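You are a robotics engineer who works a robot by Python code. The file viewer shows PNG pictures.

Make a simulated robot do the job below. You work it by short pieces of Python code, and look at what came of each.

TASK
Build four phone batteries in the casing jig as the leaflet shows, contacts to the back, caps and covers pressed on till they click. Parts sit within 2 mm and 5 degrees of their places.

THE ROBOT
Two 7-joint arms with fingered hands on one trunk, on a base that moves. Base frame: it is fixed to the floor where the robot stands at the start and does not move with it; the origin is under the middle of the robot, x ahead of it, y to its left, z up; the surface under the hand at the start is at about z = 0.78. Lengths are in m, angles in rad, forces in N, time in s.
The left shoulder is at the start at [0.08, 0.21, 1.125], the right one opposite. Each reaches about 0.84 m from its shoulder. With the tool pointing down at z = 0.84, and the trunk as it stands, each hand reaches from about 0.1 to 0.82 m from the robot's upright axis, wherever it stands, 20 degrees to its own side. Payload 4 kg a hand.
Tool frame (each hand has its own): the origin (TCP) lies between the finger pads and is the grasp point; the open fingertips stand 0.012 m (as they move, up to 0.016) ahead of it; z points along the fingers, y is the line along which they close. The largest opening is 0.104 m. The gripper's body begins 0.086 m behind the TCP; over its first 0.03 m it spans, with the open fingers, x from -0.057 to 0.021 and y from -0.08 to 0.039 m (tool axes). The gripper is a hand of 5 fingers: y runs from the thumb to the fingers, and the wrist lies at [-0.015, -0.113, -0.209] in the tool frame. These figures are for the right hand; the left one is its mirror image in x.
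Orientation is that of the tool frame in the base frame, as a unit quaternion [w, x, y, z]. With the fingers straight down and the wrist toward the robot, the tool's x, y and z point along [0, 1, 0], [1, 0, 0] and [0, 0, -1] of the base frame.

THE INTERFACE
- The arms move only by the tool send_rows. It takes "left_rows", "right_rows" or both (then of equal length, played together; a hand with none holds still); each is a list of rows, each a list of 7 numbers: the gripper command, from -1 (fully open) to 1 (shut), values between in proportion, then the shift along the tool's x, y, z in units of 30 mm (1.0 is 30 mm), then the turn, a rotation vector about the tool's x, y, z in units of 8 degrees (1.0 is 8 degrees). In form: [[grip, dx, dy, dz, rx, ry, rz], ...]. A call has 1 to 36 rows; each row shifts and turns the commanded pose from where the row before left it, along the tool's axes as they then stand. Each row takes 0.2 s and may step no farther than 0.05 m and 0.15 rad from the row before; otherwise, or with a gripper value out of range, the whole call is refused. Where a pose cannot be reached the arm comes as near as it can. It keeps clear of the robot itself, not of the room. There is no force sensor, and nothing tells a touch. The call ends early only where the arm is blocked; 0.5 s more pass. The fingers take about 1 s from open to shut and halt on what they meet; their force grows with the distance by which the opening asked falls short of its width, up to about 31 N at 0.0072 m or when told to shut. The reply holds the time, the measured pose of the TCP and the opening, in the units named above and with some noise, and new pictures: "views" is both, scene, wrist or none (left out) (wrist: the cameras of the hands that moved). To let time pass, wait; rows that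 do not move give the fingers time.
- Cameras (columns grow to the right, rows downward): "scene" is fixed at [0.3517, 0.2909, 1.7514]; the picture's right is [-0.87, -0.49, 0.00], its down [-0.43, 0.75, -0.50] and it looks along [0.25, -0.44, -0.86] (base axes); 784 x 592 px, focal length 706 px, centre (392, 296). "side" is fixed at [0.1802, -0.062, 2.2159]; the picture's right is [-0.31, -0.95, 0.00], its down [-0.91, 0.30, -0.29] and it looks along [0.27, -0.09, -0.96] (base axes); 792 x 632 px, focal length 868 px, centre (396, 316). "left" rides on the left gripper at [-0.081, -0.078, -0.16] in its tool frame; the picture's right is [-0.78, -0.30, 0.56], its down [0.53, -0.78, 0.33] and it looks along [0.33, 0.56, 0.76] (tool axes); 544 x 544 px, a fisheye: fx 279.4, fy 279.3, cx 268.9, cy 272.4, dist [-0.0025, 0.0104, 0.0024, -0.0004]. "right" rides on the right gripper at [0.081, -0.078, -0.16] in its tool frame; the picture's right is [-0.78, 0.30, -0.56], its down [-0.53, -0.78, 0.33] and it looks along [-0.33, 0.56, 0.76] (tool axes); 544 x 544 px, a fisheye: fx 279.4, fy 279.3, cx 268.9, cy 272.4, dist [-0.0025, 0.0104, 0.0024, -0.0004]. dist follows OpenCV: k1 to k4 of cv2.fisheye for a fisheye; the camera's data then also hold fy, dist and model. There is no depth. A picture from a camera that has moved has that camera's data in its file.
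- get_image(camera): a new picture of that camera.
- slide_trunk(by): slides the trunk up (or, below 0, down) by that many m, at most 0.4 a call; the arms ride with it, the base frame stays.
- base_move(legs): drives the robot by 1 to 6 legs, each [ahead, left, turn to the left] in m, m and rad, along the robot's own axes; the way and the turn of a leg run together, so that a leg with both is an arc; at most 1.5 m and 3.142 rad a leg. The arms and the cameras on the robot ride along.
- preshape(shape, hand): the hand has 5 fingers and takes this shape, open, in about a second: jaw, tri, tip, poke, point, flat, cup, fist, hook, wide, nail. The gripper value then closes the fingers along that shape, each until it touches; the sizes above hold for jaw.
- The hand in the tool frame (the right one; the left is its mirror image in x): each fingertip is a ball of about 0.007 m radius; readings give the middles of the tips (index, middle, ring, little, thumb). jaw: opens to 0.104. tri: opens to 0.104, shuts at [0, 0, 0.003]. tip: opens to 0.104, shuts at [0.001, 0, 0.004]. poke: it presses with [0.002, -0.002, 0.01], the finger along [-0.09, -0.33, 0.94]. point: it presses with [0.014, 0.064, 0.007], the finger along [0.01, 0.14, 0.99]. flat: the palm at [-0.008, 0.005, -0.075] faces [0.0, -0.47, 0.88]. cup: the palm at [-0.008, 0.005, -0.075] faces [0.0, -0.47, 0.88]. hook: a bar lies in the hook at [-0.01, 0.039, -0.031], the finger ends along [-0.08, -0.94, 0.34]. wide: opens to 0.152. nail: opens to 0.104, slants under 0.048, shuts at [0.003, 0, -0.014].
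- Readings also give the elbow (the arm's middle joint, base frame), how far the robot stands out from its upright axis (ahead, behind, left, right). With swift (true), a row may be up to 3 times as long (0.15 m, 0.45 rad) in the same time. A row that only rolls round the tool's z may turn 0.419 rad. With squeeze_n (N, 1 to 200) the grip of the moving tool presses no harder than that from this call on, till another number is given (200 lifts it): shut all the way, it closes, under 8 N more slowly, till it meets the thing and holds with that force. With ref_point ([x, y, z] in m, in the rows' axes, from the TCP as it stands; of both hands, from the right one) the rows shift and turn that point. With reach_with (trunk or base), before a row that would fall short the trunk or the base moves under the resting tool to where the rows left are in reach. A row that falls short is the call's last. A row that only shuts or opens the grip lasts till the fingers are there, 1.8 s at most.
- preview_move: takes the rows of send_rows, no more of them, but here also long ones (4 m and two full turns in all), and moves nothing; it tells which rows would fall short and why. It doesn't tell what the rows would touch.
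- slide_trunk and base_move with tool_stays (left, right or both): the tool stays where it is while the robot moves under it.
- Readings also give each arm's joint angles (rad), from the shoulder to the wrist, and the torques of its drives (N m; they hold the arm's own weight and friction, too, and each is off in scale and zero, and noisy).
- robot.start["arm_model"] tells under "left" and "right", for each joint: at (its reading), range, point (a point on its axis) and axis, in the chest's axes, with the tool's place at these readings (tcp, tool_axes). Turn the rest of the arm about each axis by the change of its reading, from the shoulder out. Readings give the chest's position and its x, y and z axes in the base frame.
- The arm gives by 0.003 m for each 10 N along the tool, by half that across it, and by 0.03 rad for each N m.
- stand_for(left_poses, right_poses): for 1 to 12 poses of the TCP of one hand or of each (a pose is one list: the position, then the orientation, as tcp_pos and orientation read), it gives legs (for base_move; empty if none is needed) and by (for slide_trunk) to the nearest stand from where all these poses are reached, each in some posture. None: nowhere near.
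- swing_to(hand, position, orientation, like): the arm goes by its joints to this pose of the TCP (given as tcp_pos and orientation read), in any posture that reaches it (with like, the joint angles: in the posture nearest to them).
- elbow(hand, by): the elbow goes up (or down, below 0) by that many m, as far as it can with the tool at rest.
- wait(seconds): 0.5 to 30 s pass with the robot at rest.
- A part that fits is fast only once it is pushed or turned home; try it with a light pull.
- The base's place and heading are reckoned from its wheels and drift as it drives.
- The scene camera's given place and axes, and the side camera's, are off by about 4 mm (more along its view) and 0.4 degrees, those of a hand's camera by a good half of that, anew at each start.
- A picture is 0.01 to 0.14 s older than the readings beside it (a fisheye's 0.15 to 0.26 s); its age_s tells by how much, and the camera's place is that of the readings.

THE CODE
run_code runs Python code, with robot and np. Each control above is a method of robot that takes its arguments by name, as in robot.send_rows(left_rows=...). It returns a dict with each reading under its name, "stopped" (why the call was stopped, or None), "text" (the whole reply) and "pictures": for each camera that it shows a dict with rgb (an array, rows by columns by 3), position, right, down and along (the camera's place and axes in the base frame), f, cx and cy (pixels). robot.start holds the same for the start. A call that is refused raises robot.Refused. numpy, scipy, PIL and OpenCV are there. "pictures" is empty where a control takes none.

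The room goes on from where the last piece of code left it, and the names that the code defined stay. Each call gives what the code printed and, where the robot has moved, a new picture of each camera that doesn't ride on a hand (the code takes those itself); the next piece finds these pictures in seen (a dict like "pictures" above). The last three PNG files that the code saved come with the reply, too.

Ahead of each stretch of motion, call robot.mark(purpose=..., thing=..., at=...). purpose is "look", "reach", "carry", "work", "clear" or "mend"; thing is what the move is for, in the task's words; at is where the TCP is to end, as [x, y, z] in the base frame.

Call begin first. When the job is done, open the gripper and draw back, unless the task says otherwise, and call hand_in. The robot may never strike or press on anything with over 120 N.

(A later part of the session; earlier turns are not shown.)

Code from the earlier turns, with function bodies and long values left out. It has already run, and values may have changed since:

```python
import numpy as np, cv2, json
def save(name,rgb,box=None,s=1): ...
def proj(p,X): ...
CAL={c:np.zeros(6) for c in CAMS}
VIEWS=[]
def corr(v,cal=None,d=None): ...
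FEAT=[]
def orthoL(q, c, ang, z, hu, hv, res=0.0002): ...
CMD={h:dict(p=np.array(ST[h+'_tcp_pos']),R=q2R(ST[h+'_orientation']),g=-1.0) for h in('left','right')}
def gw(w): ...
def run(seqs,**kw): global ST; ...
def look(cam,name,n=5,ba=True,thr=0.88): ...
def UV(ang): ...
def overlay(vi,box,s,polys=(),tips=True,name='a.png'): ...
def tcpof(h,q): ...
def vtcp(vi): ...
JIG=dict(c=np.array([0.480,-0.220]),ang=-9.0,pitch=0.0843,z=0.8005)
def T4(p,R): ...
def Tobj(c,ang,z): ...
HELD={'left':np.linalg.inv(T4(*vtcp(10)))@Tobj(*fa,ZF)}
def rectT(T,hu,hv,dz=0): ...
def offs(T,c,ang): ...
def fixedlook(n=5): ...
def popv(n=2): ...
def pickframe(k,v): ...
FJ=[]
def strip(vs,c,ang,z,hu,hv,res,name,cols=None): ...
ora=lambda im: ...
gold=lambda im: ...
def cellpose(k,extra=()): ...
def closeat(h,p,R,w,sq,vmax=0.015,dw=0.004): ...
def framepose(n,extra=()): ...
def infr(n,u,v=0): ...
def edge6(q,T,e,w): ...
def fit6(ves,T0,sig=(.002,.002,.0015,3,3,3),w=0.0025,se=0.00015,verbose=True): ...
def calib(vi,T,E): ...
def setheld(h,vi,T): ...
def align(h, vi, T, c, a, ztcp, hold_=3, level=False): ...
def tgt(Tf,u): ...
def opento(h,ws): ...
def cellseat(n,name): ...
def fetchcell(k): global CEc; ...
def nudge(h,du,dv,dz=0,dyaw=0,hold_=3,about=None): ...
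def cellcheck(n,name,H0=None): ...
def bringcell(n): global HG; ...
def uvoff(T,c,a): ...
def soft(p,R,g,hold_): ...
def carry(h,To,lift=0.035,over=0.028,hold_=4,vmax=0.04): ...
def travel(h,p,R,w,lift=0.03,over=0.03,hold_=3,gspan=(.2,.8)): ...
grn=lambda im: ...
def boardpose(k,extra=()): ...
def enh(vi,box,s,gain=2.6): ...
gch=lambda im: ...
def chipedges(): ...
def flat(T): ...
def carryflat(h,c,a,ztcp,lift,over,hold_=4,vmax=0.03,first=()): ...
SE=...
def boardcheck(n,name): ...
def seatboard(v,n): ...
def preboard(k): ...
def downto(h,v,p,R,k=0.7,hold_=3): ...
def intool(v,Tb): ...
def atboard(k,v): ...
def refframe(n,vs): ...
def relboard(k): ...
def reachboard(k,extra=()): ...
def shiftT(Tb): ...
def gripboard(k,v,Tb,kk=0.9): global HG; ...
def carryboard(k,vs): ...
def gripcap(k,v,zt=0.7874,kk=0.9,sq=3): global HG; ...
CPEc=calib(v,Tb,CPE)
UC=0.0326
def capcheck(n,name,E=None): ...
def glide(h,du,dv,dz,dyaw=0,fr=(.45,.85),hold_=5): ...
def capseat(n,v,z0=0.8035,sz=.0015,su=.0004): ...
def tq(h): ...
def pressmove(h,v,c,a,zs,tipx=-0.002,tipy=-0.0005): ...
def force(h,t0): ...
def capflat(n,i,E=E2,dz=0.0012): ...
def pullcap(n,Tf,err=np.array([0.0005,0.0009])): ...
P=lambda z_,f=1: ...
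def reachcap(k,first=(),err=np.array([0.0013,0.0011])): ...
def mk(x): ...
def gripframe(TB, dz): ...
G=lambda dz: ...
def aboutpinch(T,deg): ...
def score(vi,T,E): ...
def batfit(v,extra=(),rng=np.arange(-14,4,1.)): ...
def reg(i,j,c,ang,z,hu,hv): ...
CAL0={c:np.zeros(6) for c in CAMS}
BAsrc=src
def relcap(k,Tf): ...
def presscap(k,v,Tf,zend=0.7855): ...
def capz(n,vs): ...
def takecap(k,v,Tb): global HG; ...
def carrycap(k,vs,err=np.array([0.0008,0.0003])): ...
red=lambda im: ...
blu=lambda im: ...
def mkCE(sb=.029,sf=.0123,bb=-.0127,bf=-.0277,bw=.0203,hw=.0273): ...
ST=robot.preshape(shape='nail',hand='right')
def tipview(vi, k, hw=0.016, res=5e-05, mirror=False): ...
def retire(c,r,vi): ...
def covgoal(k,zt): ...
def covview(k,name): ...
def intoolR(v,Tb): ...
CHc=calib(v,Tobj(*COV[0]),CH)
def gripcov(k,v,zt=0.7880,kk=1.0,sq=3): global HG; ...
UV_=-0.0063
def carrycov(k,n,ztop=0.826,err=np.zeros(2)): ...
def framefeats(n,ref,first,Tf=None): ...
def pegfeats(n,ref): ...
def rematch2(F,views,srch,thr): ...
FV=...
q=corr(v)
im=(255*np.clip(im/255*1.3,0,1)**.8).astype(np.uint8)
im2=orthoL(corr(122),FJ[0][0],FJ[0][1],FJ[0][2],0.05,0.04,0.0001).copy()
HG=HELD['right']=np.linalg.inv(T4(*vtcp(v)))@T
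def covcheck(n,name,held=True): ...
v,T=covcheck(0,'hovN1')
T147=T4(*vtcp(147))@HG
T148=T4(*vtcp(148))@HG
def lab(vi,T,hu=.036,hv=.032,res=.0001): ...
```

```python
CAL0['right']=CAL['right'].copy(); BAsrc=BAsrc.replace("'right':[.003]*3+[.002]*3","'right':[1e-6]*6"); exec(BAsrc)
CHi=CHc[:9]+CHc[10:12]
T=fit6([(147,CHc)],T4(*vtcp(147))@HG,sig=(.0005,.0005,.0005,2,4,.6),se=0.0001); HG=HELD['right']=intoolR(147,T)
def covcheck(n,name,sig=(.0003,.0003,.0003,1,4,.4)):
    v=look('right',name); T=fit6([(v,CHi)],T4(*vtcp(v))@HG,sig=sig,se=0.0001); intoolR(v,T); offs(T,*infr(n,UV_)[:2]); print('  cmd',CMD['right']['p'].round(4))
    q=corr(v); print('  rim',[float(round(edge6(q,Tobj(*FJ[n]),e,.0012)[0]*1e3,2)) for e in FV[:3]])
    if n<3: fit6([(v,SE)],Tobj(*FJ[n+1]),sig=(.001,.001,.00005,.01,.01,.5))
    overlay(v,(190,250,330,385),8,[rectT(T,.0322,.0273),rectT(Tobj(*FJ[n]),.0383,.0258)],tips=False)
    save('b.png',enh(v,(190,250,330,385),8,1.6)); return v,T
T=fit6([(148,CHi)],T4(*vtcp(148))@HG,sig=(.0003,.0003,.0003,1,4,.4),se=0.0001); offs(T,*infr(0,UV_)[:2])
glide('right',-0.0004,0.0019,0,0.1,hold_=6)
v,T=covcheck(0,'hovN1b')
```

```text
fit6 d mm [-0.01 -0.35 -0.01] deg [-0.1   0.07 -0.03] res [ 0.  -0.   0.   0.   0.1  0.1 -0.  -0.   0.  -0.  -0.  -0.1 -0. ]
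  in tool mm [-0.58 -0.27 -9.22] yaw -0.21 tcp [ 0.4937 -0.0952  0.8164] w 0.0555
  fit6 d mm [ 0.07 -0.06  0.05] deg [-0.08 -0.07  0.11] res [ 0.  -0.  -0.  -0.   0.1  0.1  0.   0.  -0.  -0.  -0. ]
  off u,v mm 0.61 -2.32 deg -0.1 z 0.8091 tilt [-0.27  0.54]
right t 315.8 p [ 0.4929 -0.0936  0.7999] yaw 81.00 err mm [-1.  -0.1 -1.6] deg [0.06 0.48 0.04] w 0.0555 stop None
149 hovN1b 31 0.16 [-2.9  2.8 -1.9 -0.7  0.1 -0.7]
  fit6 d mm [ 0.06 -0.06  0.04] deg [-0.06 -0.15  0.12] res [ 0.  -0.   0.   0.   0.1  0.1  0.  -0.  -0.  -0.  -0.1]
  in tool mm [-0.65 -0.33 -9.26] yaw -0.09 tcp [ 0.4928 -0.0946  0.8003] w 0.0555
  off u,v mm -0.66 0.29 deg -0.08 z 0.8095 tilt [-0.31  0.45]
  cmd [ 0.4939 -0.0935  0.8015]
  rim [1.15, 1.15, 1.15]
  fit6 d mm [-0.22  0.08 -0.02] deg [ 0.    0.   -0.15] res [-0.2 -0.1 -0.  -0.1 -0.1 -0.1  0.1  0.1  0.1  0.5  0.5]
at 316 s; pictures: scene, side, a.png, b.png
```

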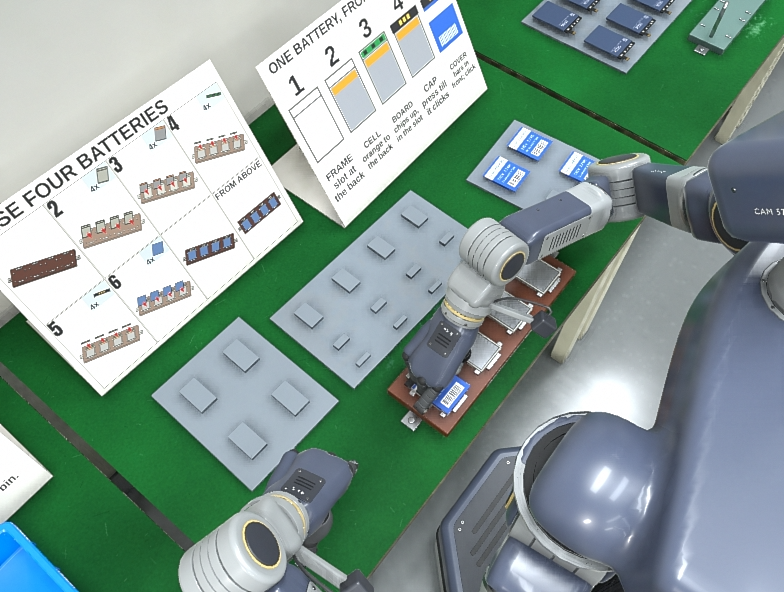

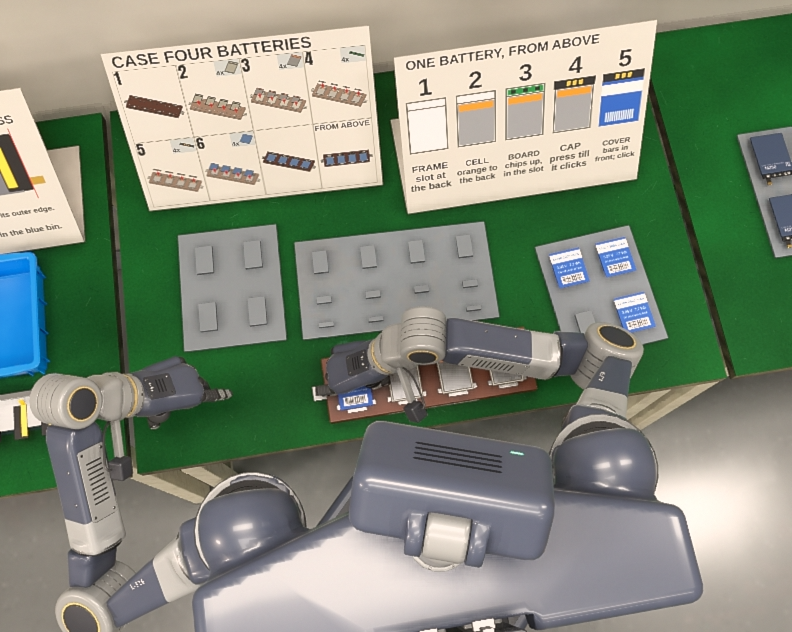

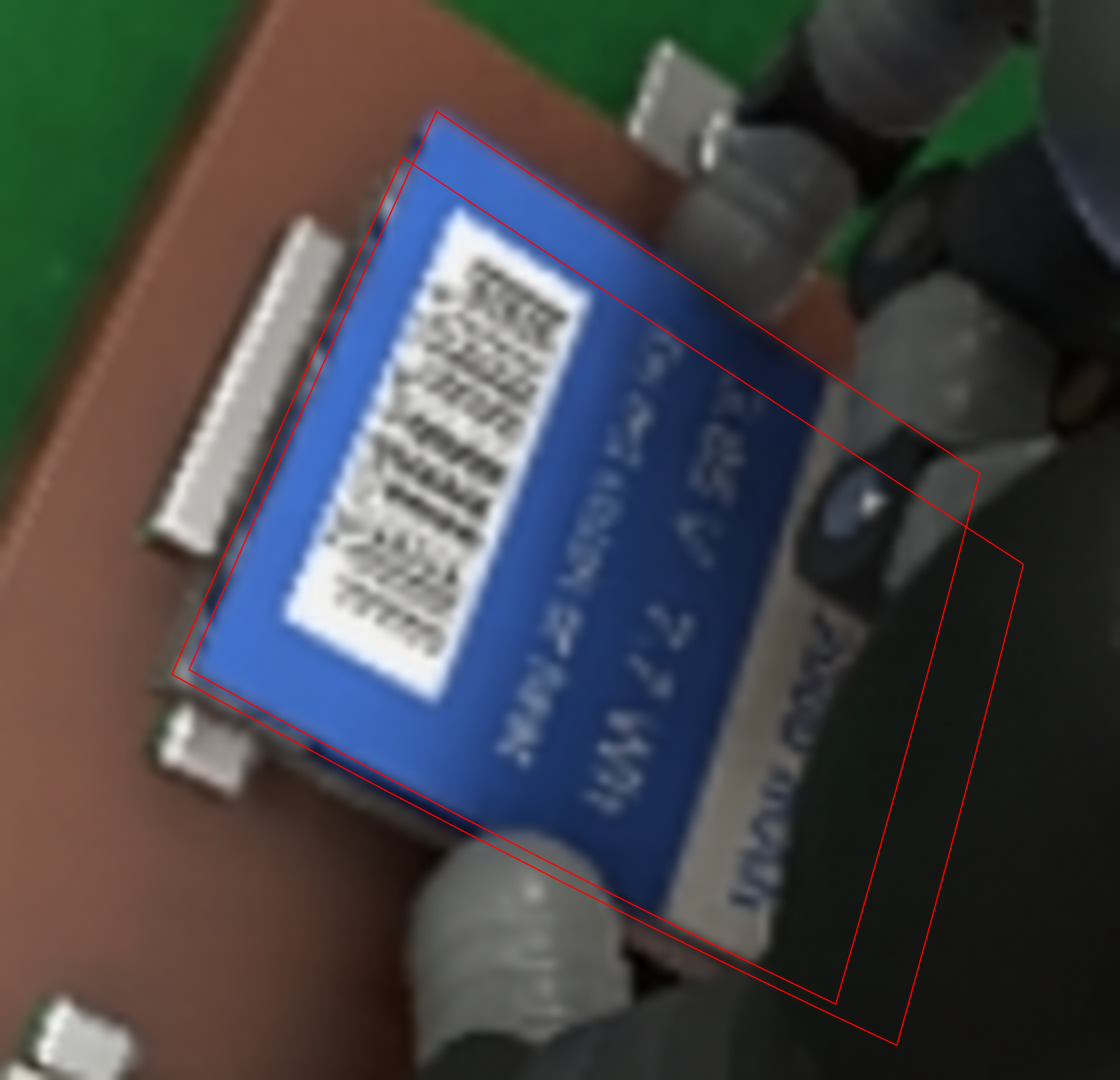

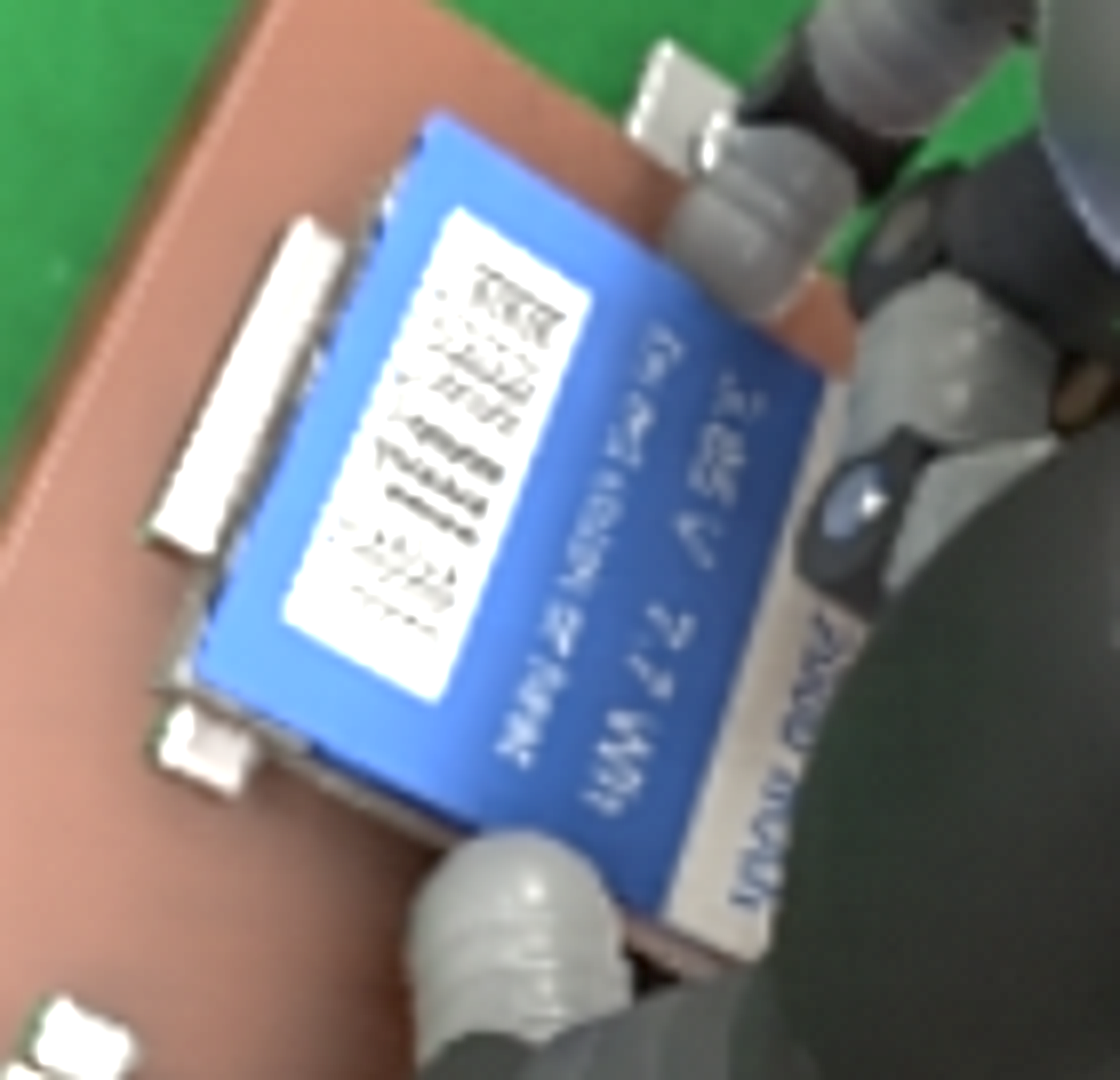

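```python
glide('right',0.0002,0.0002,-0.0025,0,fr=(.5,),hold_=5)
v,T=covcheck(0,'lowN1')
```

```text
right t 319.8 p [ 0.4943 -0.0936  0.7992] yaw 81.02 err mm [ 0.2 -0.3  0.2] deg [0.02 0.3  0.06] w 0.0555 stop None
150 lowN1 31 0.13 [-1.8  0.5  0.2 -1.6 -0.1 -0.5]
  fit6 d mm [ 0.05 -0.08  0.05] deg [-0.   -0.03  0.16] res [ 0.  -0.   0.   0.   0.   0.   0.   0.  -0.  -0.1 -0.1]
  in tool mm [-0.64 -0.35 -9.27] yaw -0.06 tcp [ 0.4929 -0.0944  0.7988] w 0.0555
  off u,v mm -0.58 0.48 deg -0.04 z 0.8081 tilt [-0.19  0.36]
  cmd [ 0.4941 -0.0933  0.799 ]
  rim [0.95, 1.0, 0.95]
  fit6 d mm [-0.17  0.03 -0.02] deg [ 0.    0.   -0.24] res [-0.1 -0.1 -0.1 -0.1 -0.  -0.1  0.1  0.1  0.   0.5  0.4]
at 320 s; pictures: scene, side, a.png, b.png
```

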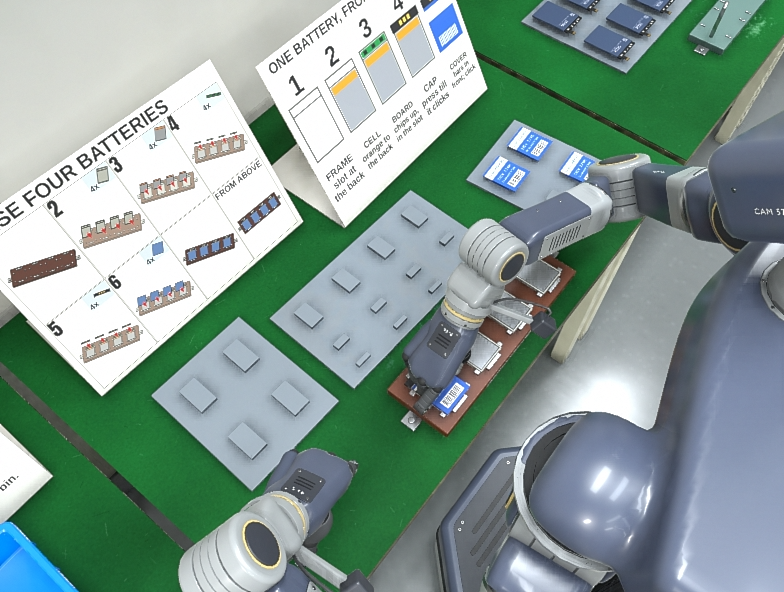

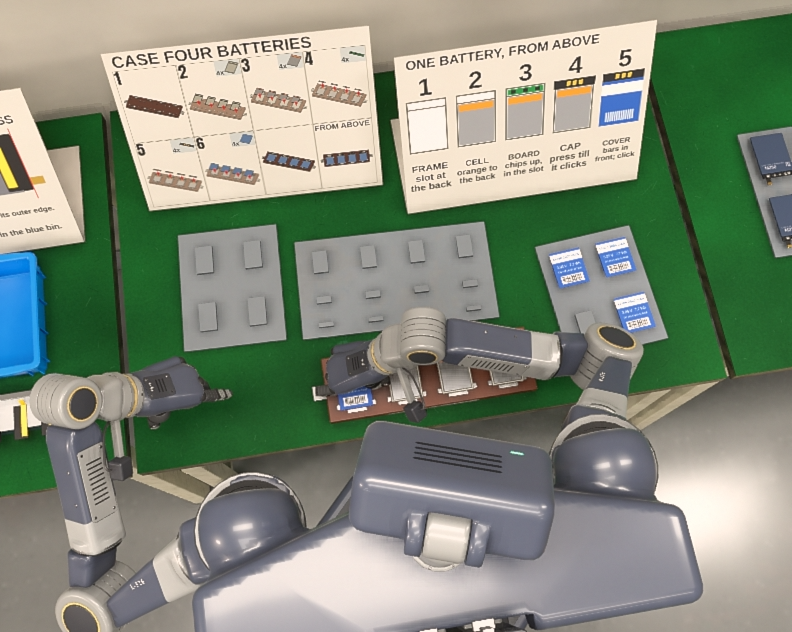

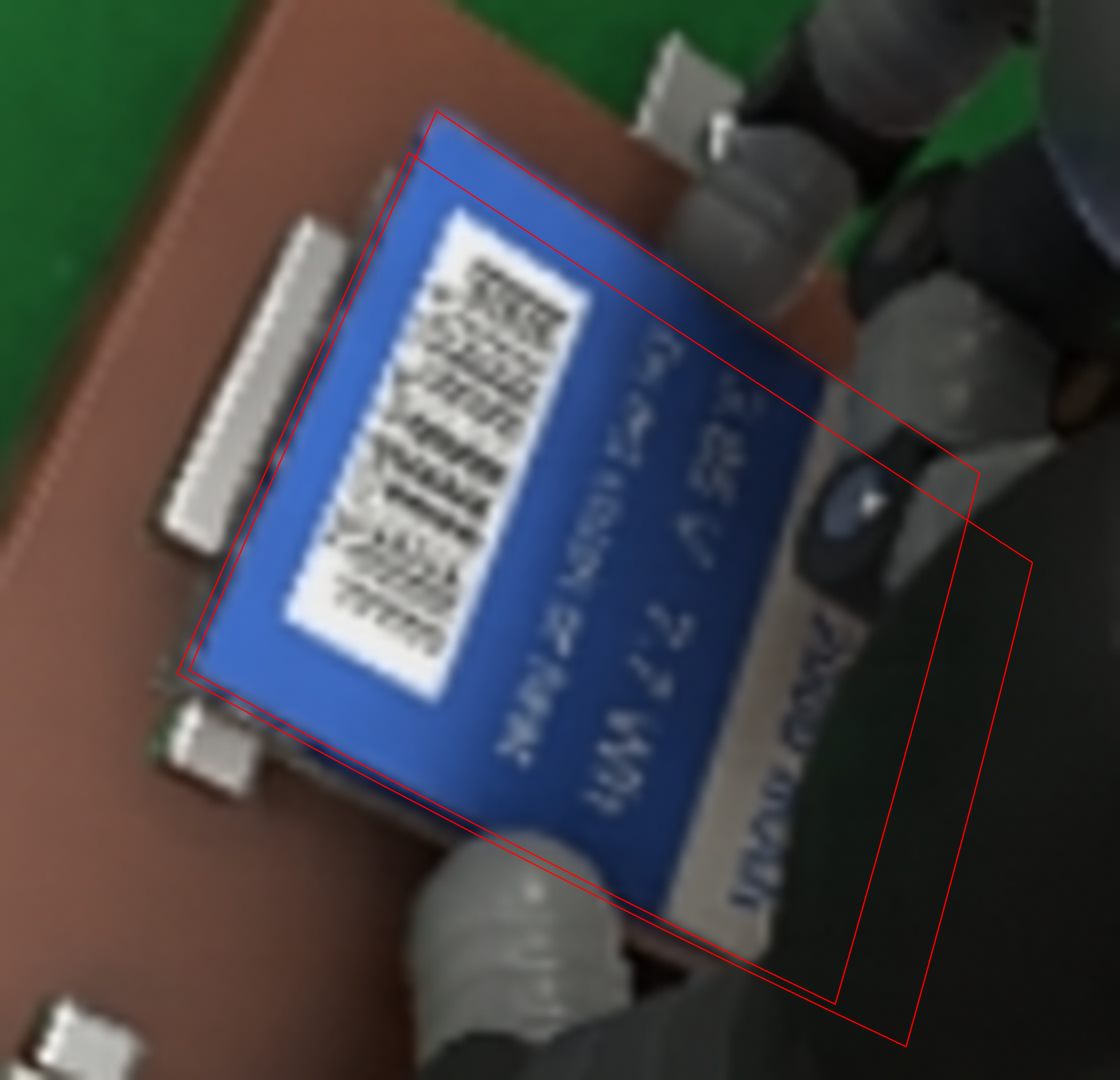

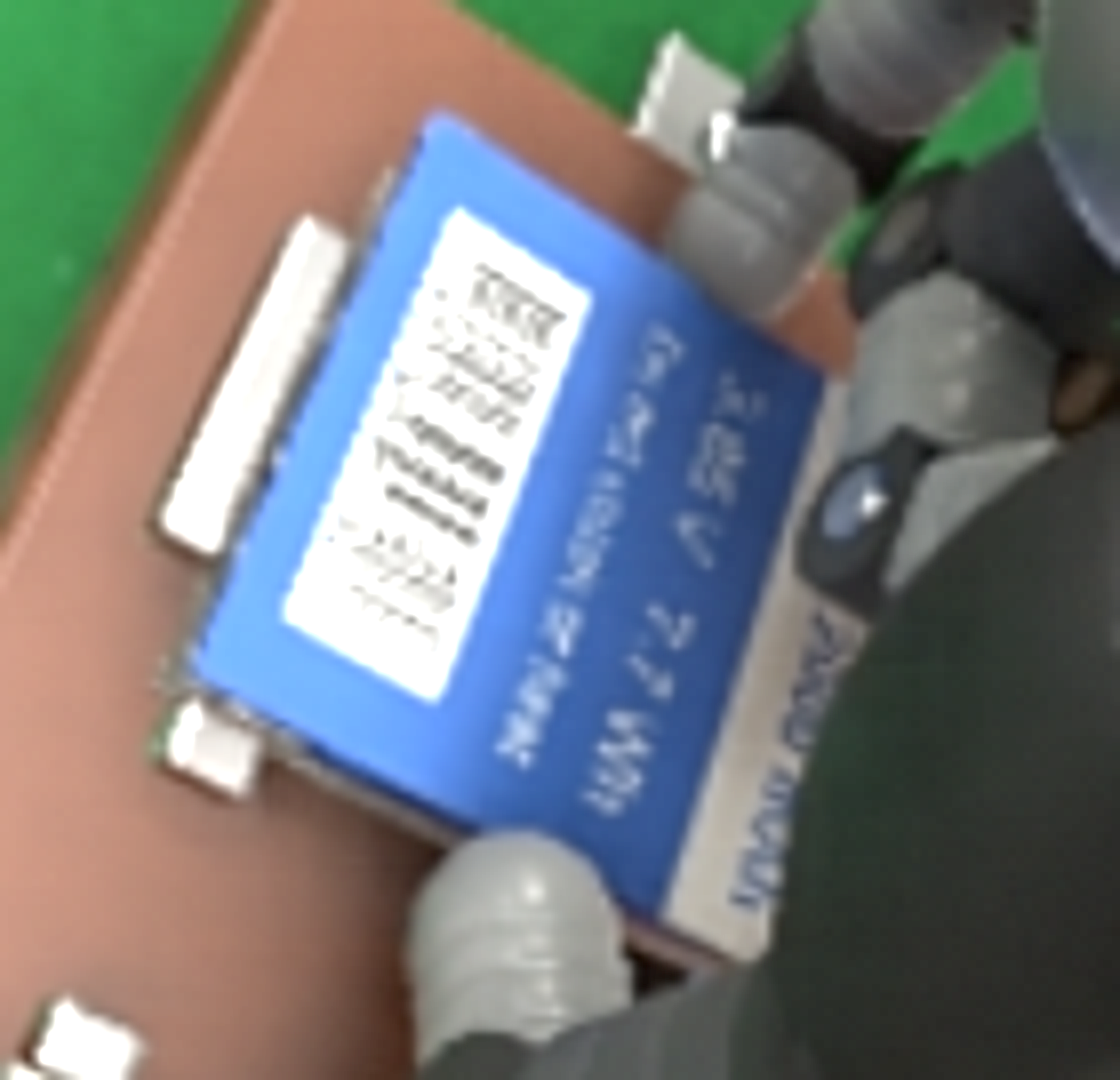

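```python
glide('right',0.0005,-0.0003,-0.003,0,fr=(.35,.64),hold_=5)
v,T=covcheck(0,'inN1',sig=(.0005,.0005,.0006,2,4,.5))
```

```text
right t 324.0 p [ 0.4929 -0.0934  0.7952] yaw 81.05 err mm [-1.6  0.3 -0.8] deg [-0.05  0.38  0.09] w 0.0547 stop None
151 inN1 31 0.12 [-2.   2.3 -0.1 -0.5  1.1 -0.8]
  fit6 d mm [ 0.12 -0.02  0.29] deg [ 0.87  0.37 -0.25] res [ 0.   0.  -0.   0.   0.   0.1  0.   0.  -0.  -0.1 -0. ]
  in tool mm [-0.7  -0.29 -9.51] yaw -0.47 tcp [ 0.4931 -0.0952  0.7953] w 0.0547
  off u,v mm -0.17 -0.2 deg -0.45 z 0.8048 tilt [ 0.04 -0.53]
  cmd [ 0.4946 -0.0937  0.796 ]
  rim [0.25, 0.45, -0.7]
  fit6 d mm [-0.12  0.03 -0.02] deg [ 0.    0.   -0.14] res [-0.2 -0.1 -0.1 -0.  -0.3 -0.   0.1  0.1  0.   0.5  0.4]
at 325 s; pictures: scene, side, a.png, b.png
```

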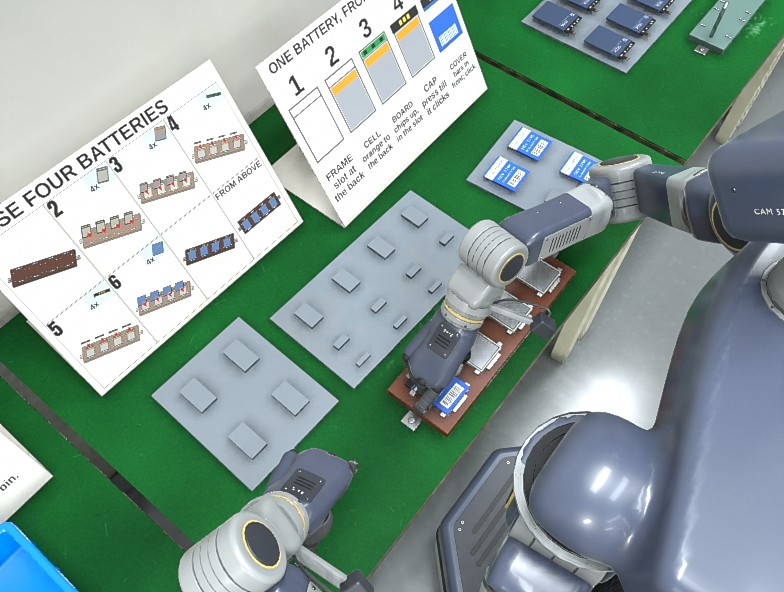

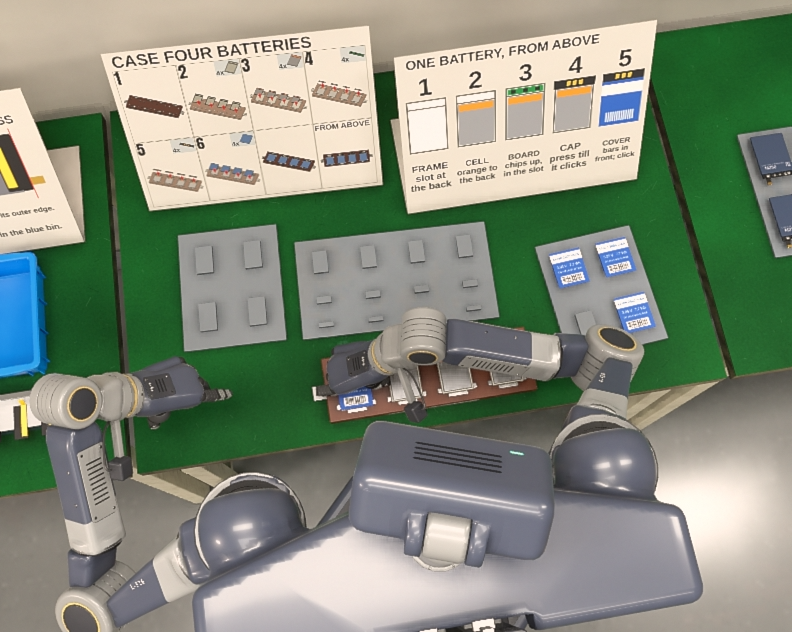

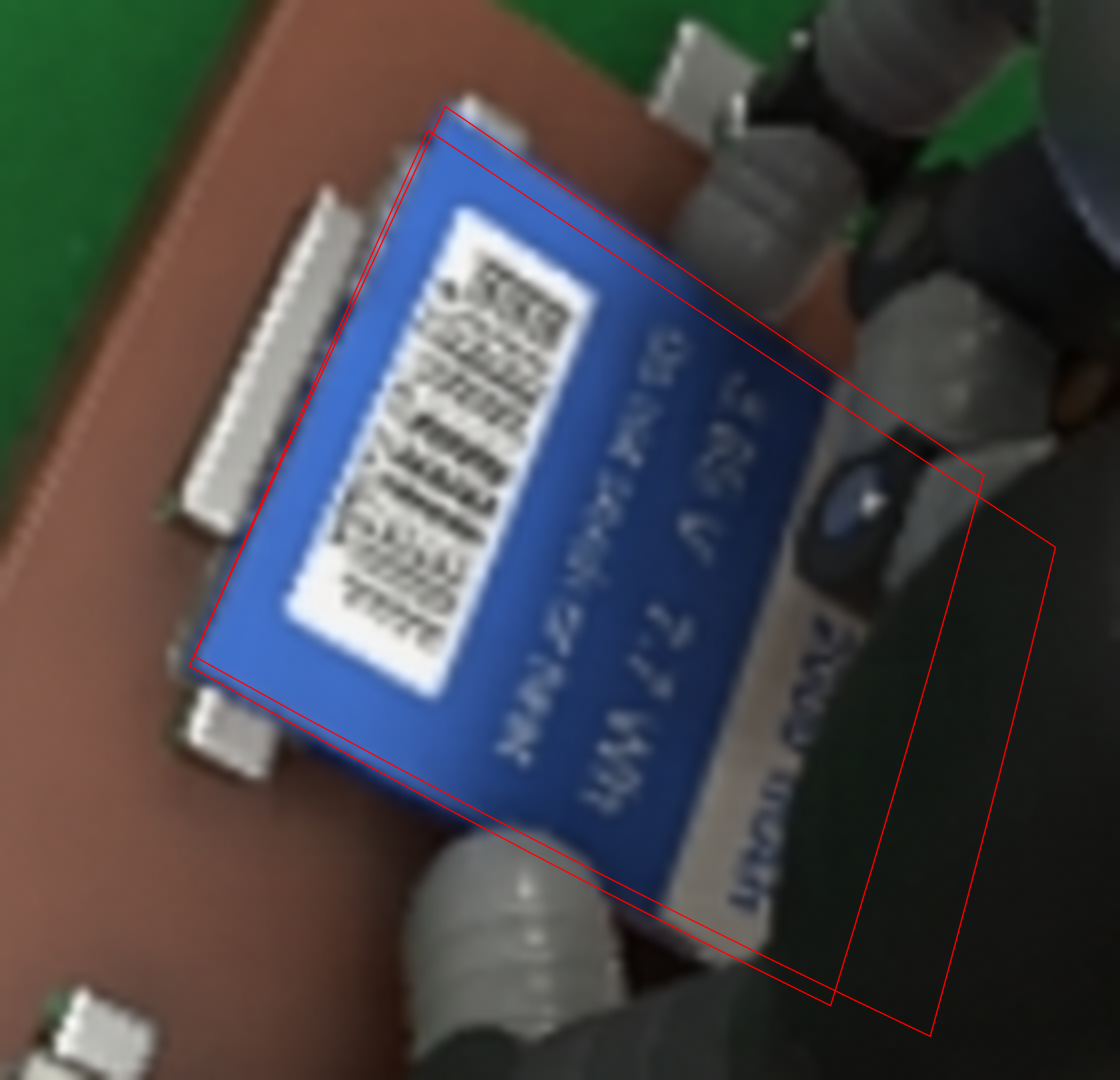

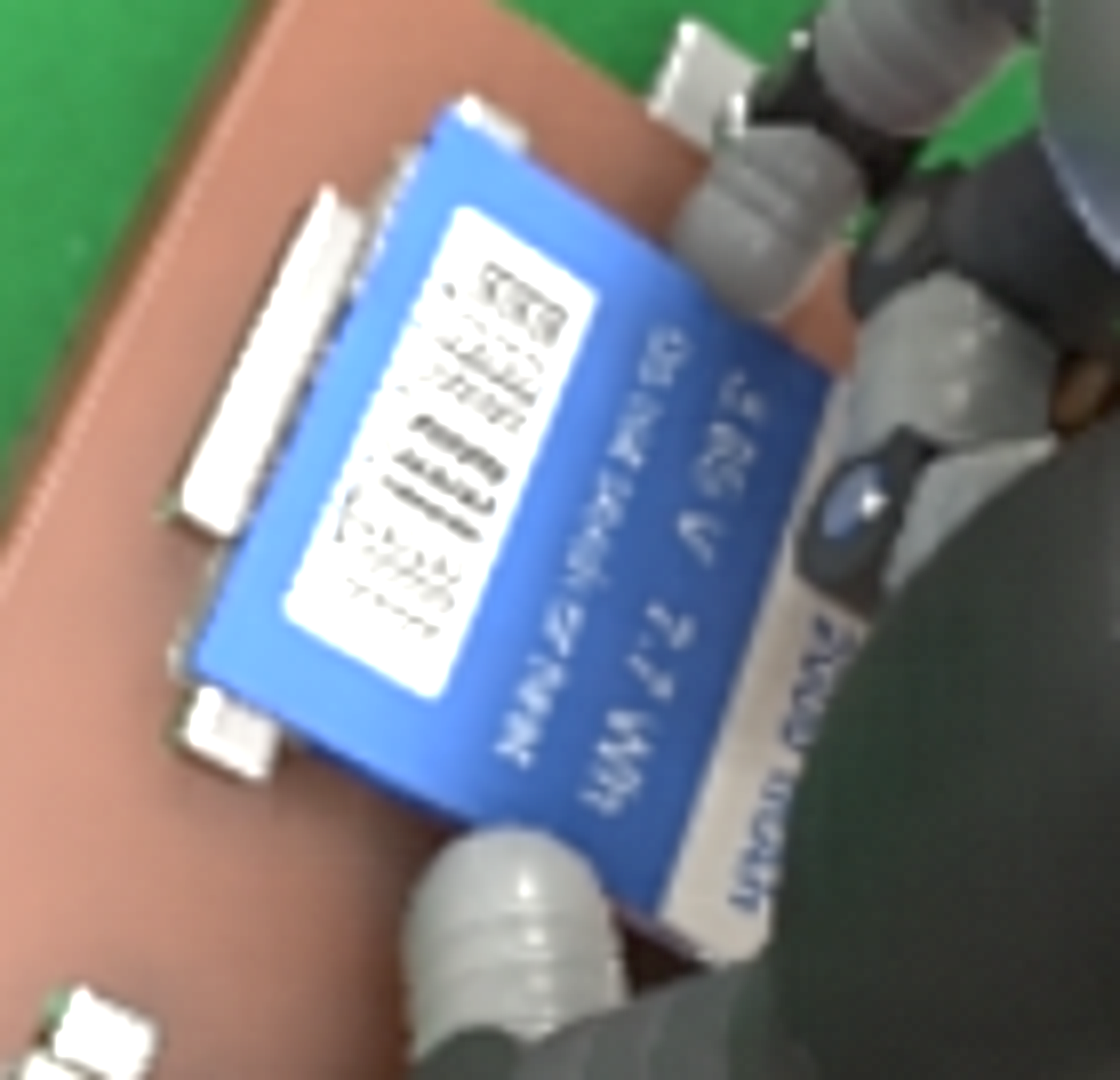

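```python
def covseat(n,v,z0=0.8048):
    T0=Tobj(*infr(n,UV_)[:2],z0)
    T=fit6([(v,CHp)],T0,sig=(.001,.001,.0015,1,1,1),se=0.0001); offs(T,*infr(n,UV_)[:2])
    Tf=fit6([(v,CHp)],Tobj(*infr(n,UV_)[:2],0.8040),sig=(.002,.002,.00001,.01,.01,1),se=0.0001); offs(Tf,*infr(n,UV_)[:2])
    print('  tcp',vtcp(v)[0].round(4),'cmd',CMD['right']['p'].round(4),'w',ST['right_gripper_width'],ST['right_fingertips'][0],ST['right_fingertips'][4])
    overlay(v,(190,250,330,385),8,[rectT(T,.0322,.0273),rectT(Tobj(*FJ[n]),.0383,.0258)],tips=False)
    save('b.png',enh(v,(190,250,330,385),8,1.6)); return T,Tf
CHp=CHi+[CHc[12]]
def relcov(k,n):
    c=CMD['right']; p=c['p'].copy(); R=c['R']; g=gw(0.0595); U,V=UV(JIG['ang']); d=0.0022*U+0.0005*V
    robot.mark(purpose='clear',thing='cover %d'%(k+1),at=[float(p[0]),float(p[1]),0.81])
    Z=lambda z_,f=0:np.r_[(p+d*f)[:2],z_]; z0=p[2]
    run({'right':[(Z(z0+.0006),R,g),(Z(z0+.002),R,g),(Z(z0+.0038),R,g),(Z(z0+.006),R,g),(Z(0.8055),R,g),(Z(0.809),R,g),(Z(0.811,.3),R,gw(.055)),(Z(0.811,.7),R,gw(.045)),(Z(0.808,1),R,gw(.035)),(Z(0.805,1),R,gw(.03))]+[(Z(0.8025,1),R,gw(.03))]*4},squeeze_n=200)
    v=look('right','relCov%d'%(k+1)); T,Tf=covseat(n,v); return v,T,Tf
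v,T,Tf=relcov(0,0)
```

```text
right t 329.1 p [ 0.4963 -0.0948  0.8017] yaw 80.97 err mm [-0.6 -1.2 -0.8] deg [-0.09  0.29  0.01] w 0.0303 stop None
152 relCov1 31 0.12 [-0.6  0.9 -0.1 -0.5 -0.2  0. ]
  fit6 d mm [-0.18  0.04 -0.26] deg [-0.1   0.01 -0.6 ] res [-0.   0.   0.  -0.   0.   0.   0.   0.  -0.  -0.1 -0. ]
  off u,v mm -0.18 0.04 deg -0.6 z 0.8045 tilt [0.02 0.1 ]
  fit6 d mm [0.03 0.31 0.  ] deg [ 0.   -0.   -0.62] res [ 0.1  0.1  0.1 -0.   0.1 -0.   0.1 -0.  -0.1 -0.1  0. ]
  off u,v mm 0.03 0.31 deg -0.62 z 0.804 tilt [-0. -0.]
  tcp [ 0.496  -0.0947  0.8016] cmd [ 0.4968 -0.0935  0.8025] w 0.0303 [0.0017, 0.022, -0.0139] [0.0025, -0.0229, -0.0155]
at 330 s; pictures: scene, side, a.png, b.png
```

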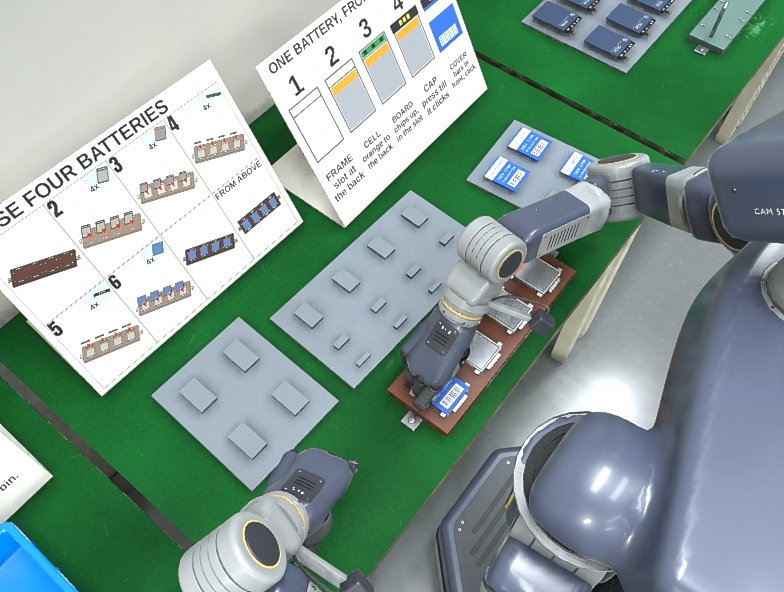

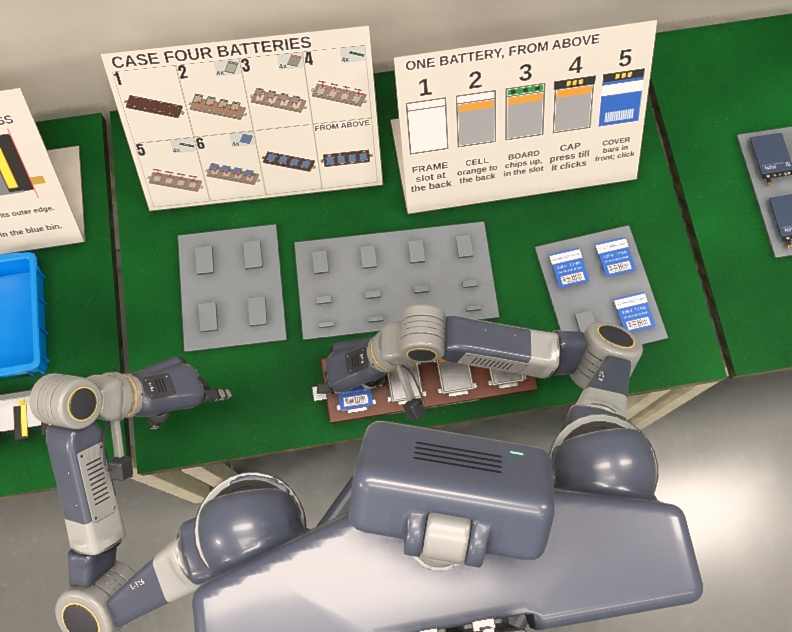

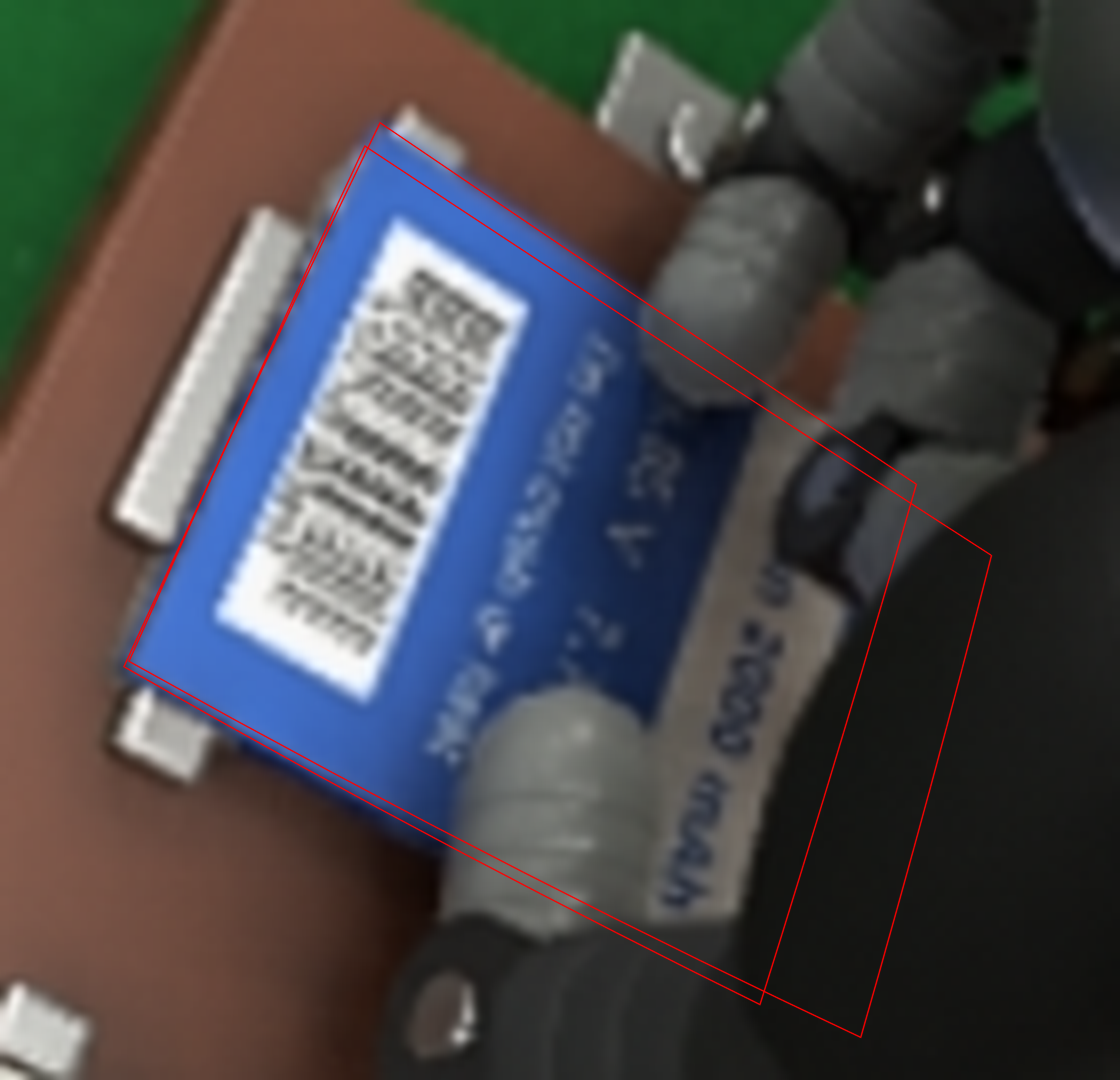

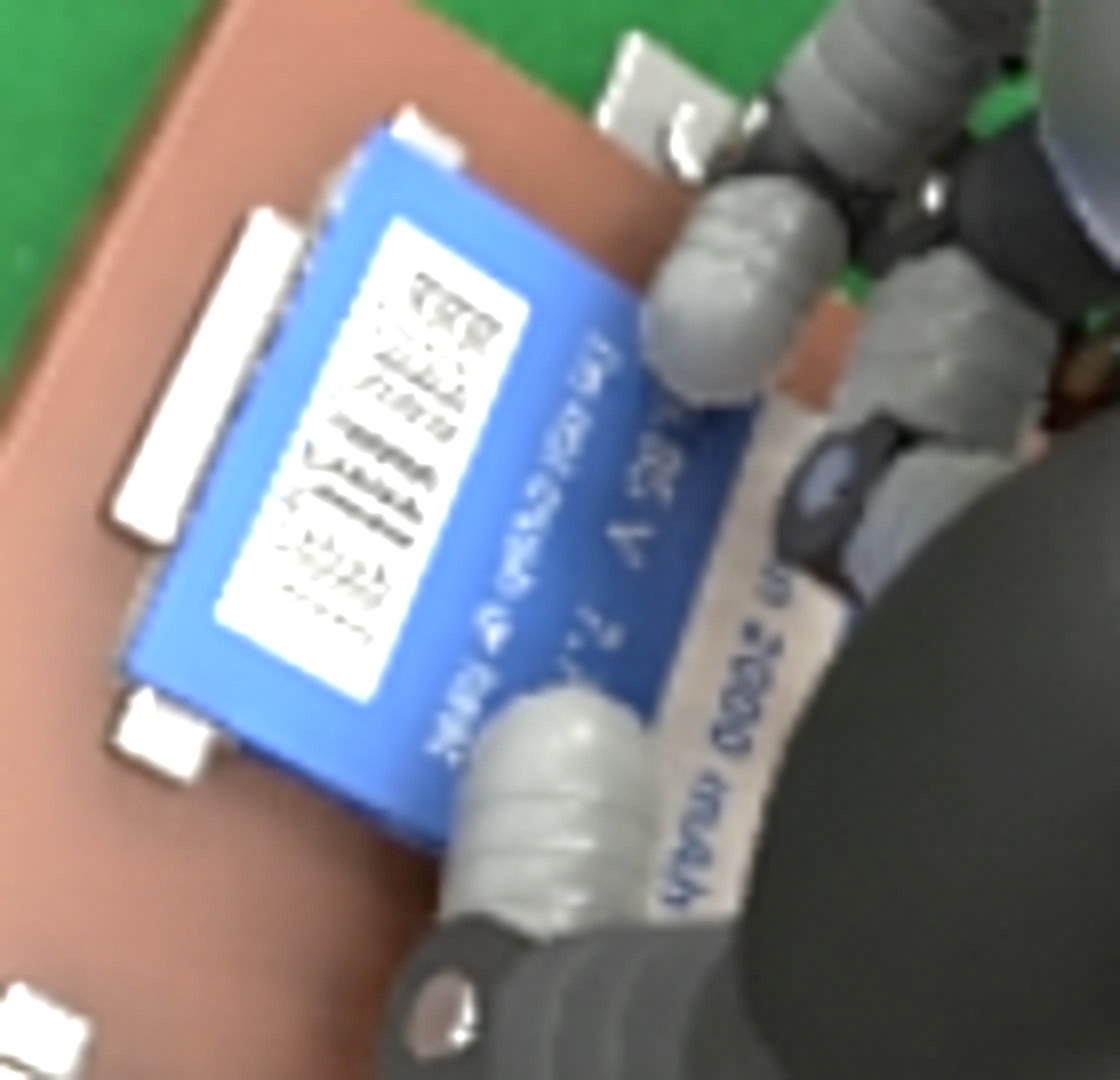

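```python
def presscov(k,n,v,zend=0.785):
    global T0q
    T0q=tq('right'); c_,a_,_=infr(n,UV_); robot.mark(purpose='work',thing='cover %d'%(k+1),at=[float(c_[0]),float(c_[1]),0.796])
    pressmove('right',v,c_,a_,(0.801,0.799,0.7965,0.794,0.7915,0.789,0.787,zend,zend,zend,zend),tipx=0.002,tipy=-0.0005)
    v=look('right','prsCov%d'%(k+1)); T,Tf=covseat(n,v,z0=0.804); force('right',T0q); return v,T,Tf
CHp=[e for j,e in enumerate(CHp) if j!=0]
T,Tf=covseat(0,v)
v,T,Tf=presscov(0,0,v)
```

```text
fit6 d mm [-0.18  0.04 -0.26] deg [-0.1   0.01 -0.6 ] res [-0.   0.   0.  -0.   0.   0.   0.   0.  -0.  -0.1 -0. ]
  off u,v mm -0.18 0.04 deg -0.6 z 0.8045 tilt [0.02 0.1 ]
  fit6 d mm [0.03 0.31 0.  ] deg [ 0.   -0.   -0.62] res [ 0.1  0.1  0.1 -0.   0.1 -0.   0.1 -0.  -0.1 -0.1  0. ]
  off u,v mm 0.03 0.31 deg -0.62 z 0.804 tilt [-0. -0.]
  tcp [ 0.496  -0.0947  0.8016] cmd [ 0.4968 -0.0935  0.8025] w 0.0303 [0.0017, 0.022, -0.0139] [0.0025, -0.0229, -0.0155]
right t 332.5 p [ 0.4971 -0.093   0.7948] yaw 80.93 err mm [0.2 1.  9.8] deg [ 0.51 -0.   -0.03] w 0.0297 stop None
153 prsCov1 32 0.08 [-1.8  0.9  0.6 -1.3 -0.3 -0.8]
  fit6 d mm [ 0.18  0.41 -0.75] deg [-0.23  0.27 -0.35] res [-0.1  0.  -0.   0.  -0.  -0.   0.   0.  -0.  -0.  -0. ]
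  off u,v mm 0.18 0.41 deg -0.35 z 0.8032 tilt [0.31 0.18]
  fit6 d mm [-0.1   0.05 -0.  ] deg [-0.    0.   -0.19] res [-0.3 -0.2 -0.   0.1  0.   0.1 -0.   0.2  0.   0.1 -0.2]
  off u,v mm -0.1 0.05 deg -0.19 z 0.804 tilt [0. 0.]
  tcp [ 0.4958 -0.0935  0.7949] cmd [ 0.4969 -0.094   0.785 ] w 0.0297 [0.0023, 0.0215, -0.0151] [0.0025, -0.0229, -0.0155]
  F [ -0.3   2.9 -24.4] Fz only -23.7 res [-0.23  0.05  0.08  0.03 -0.21 -0.2  -0.05]
at 333 s; pictures: scene, side, a.png, b.png
```

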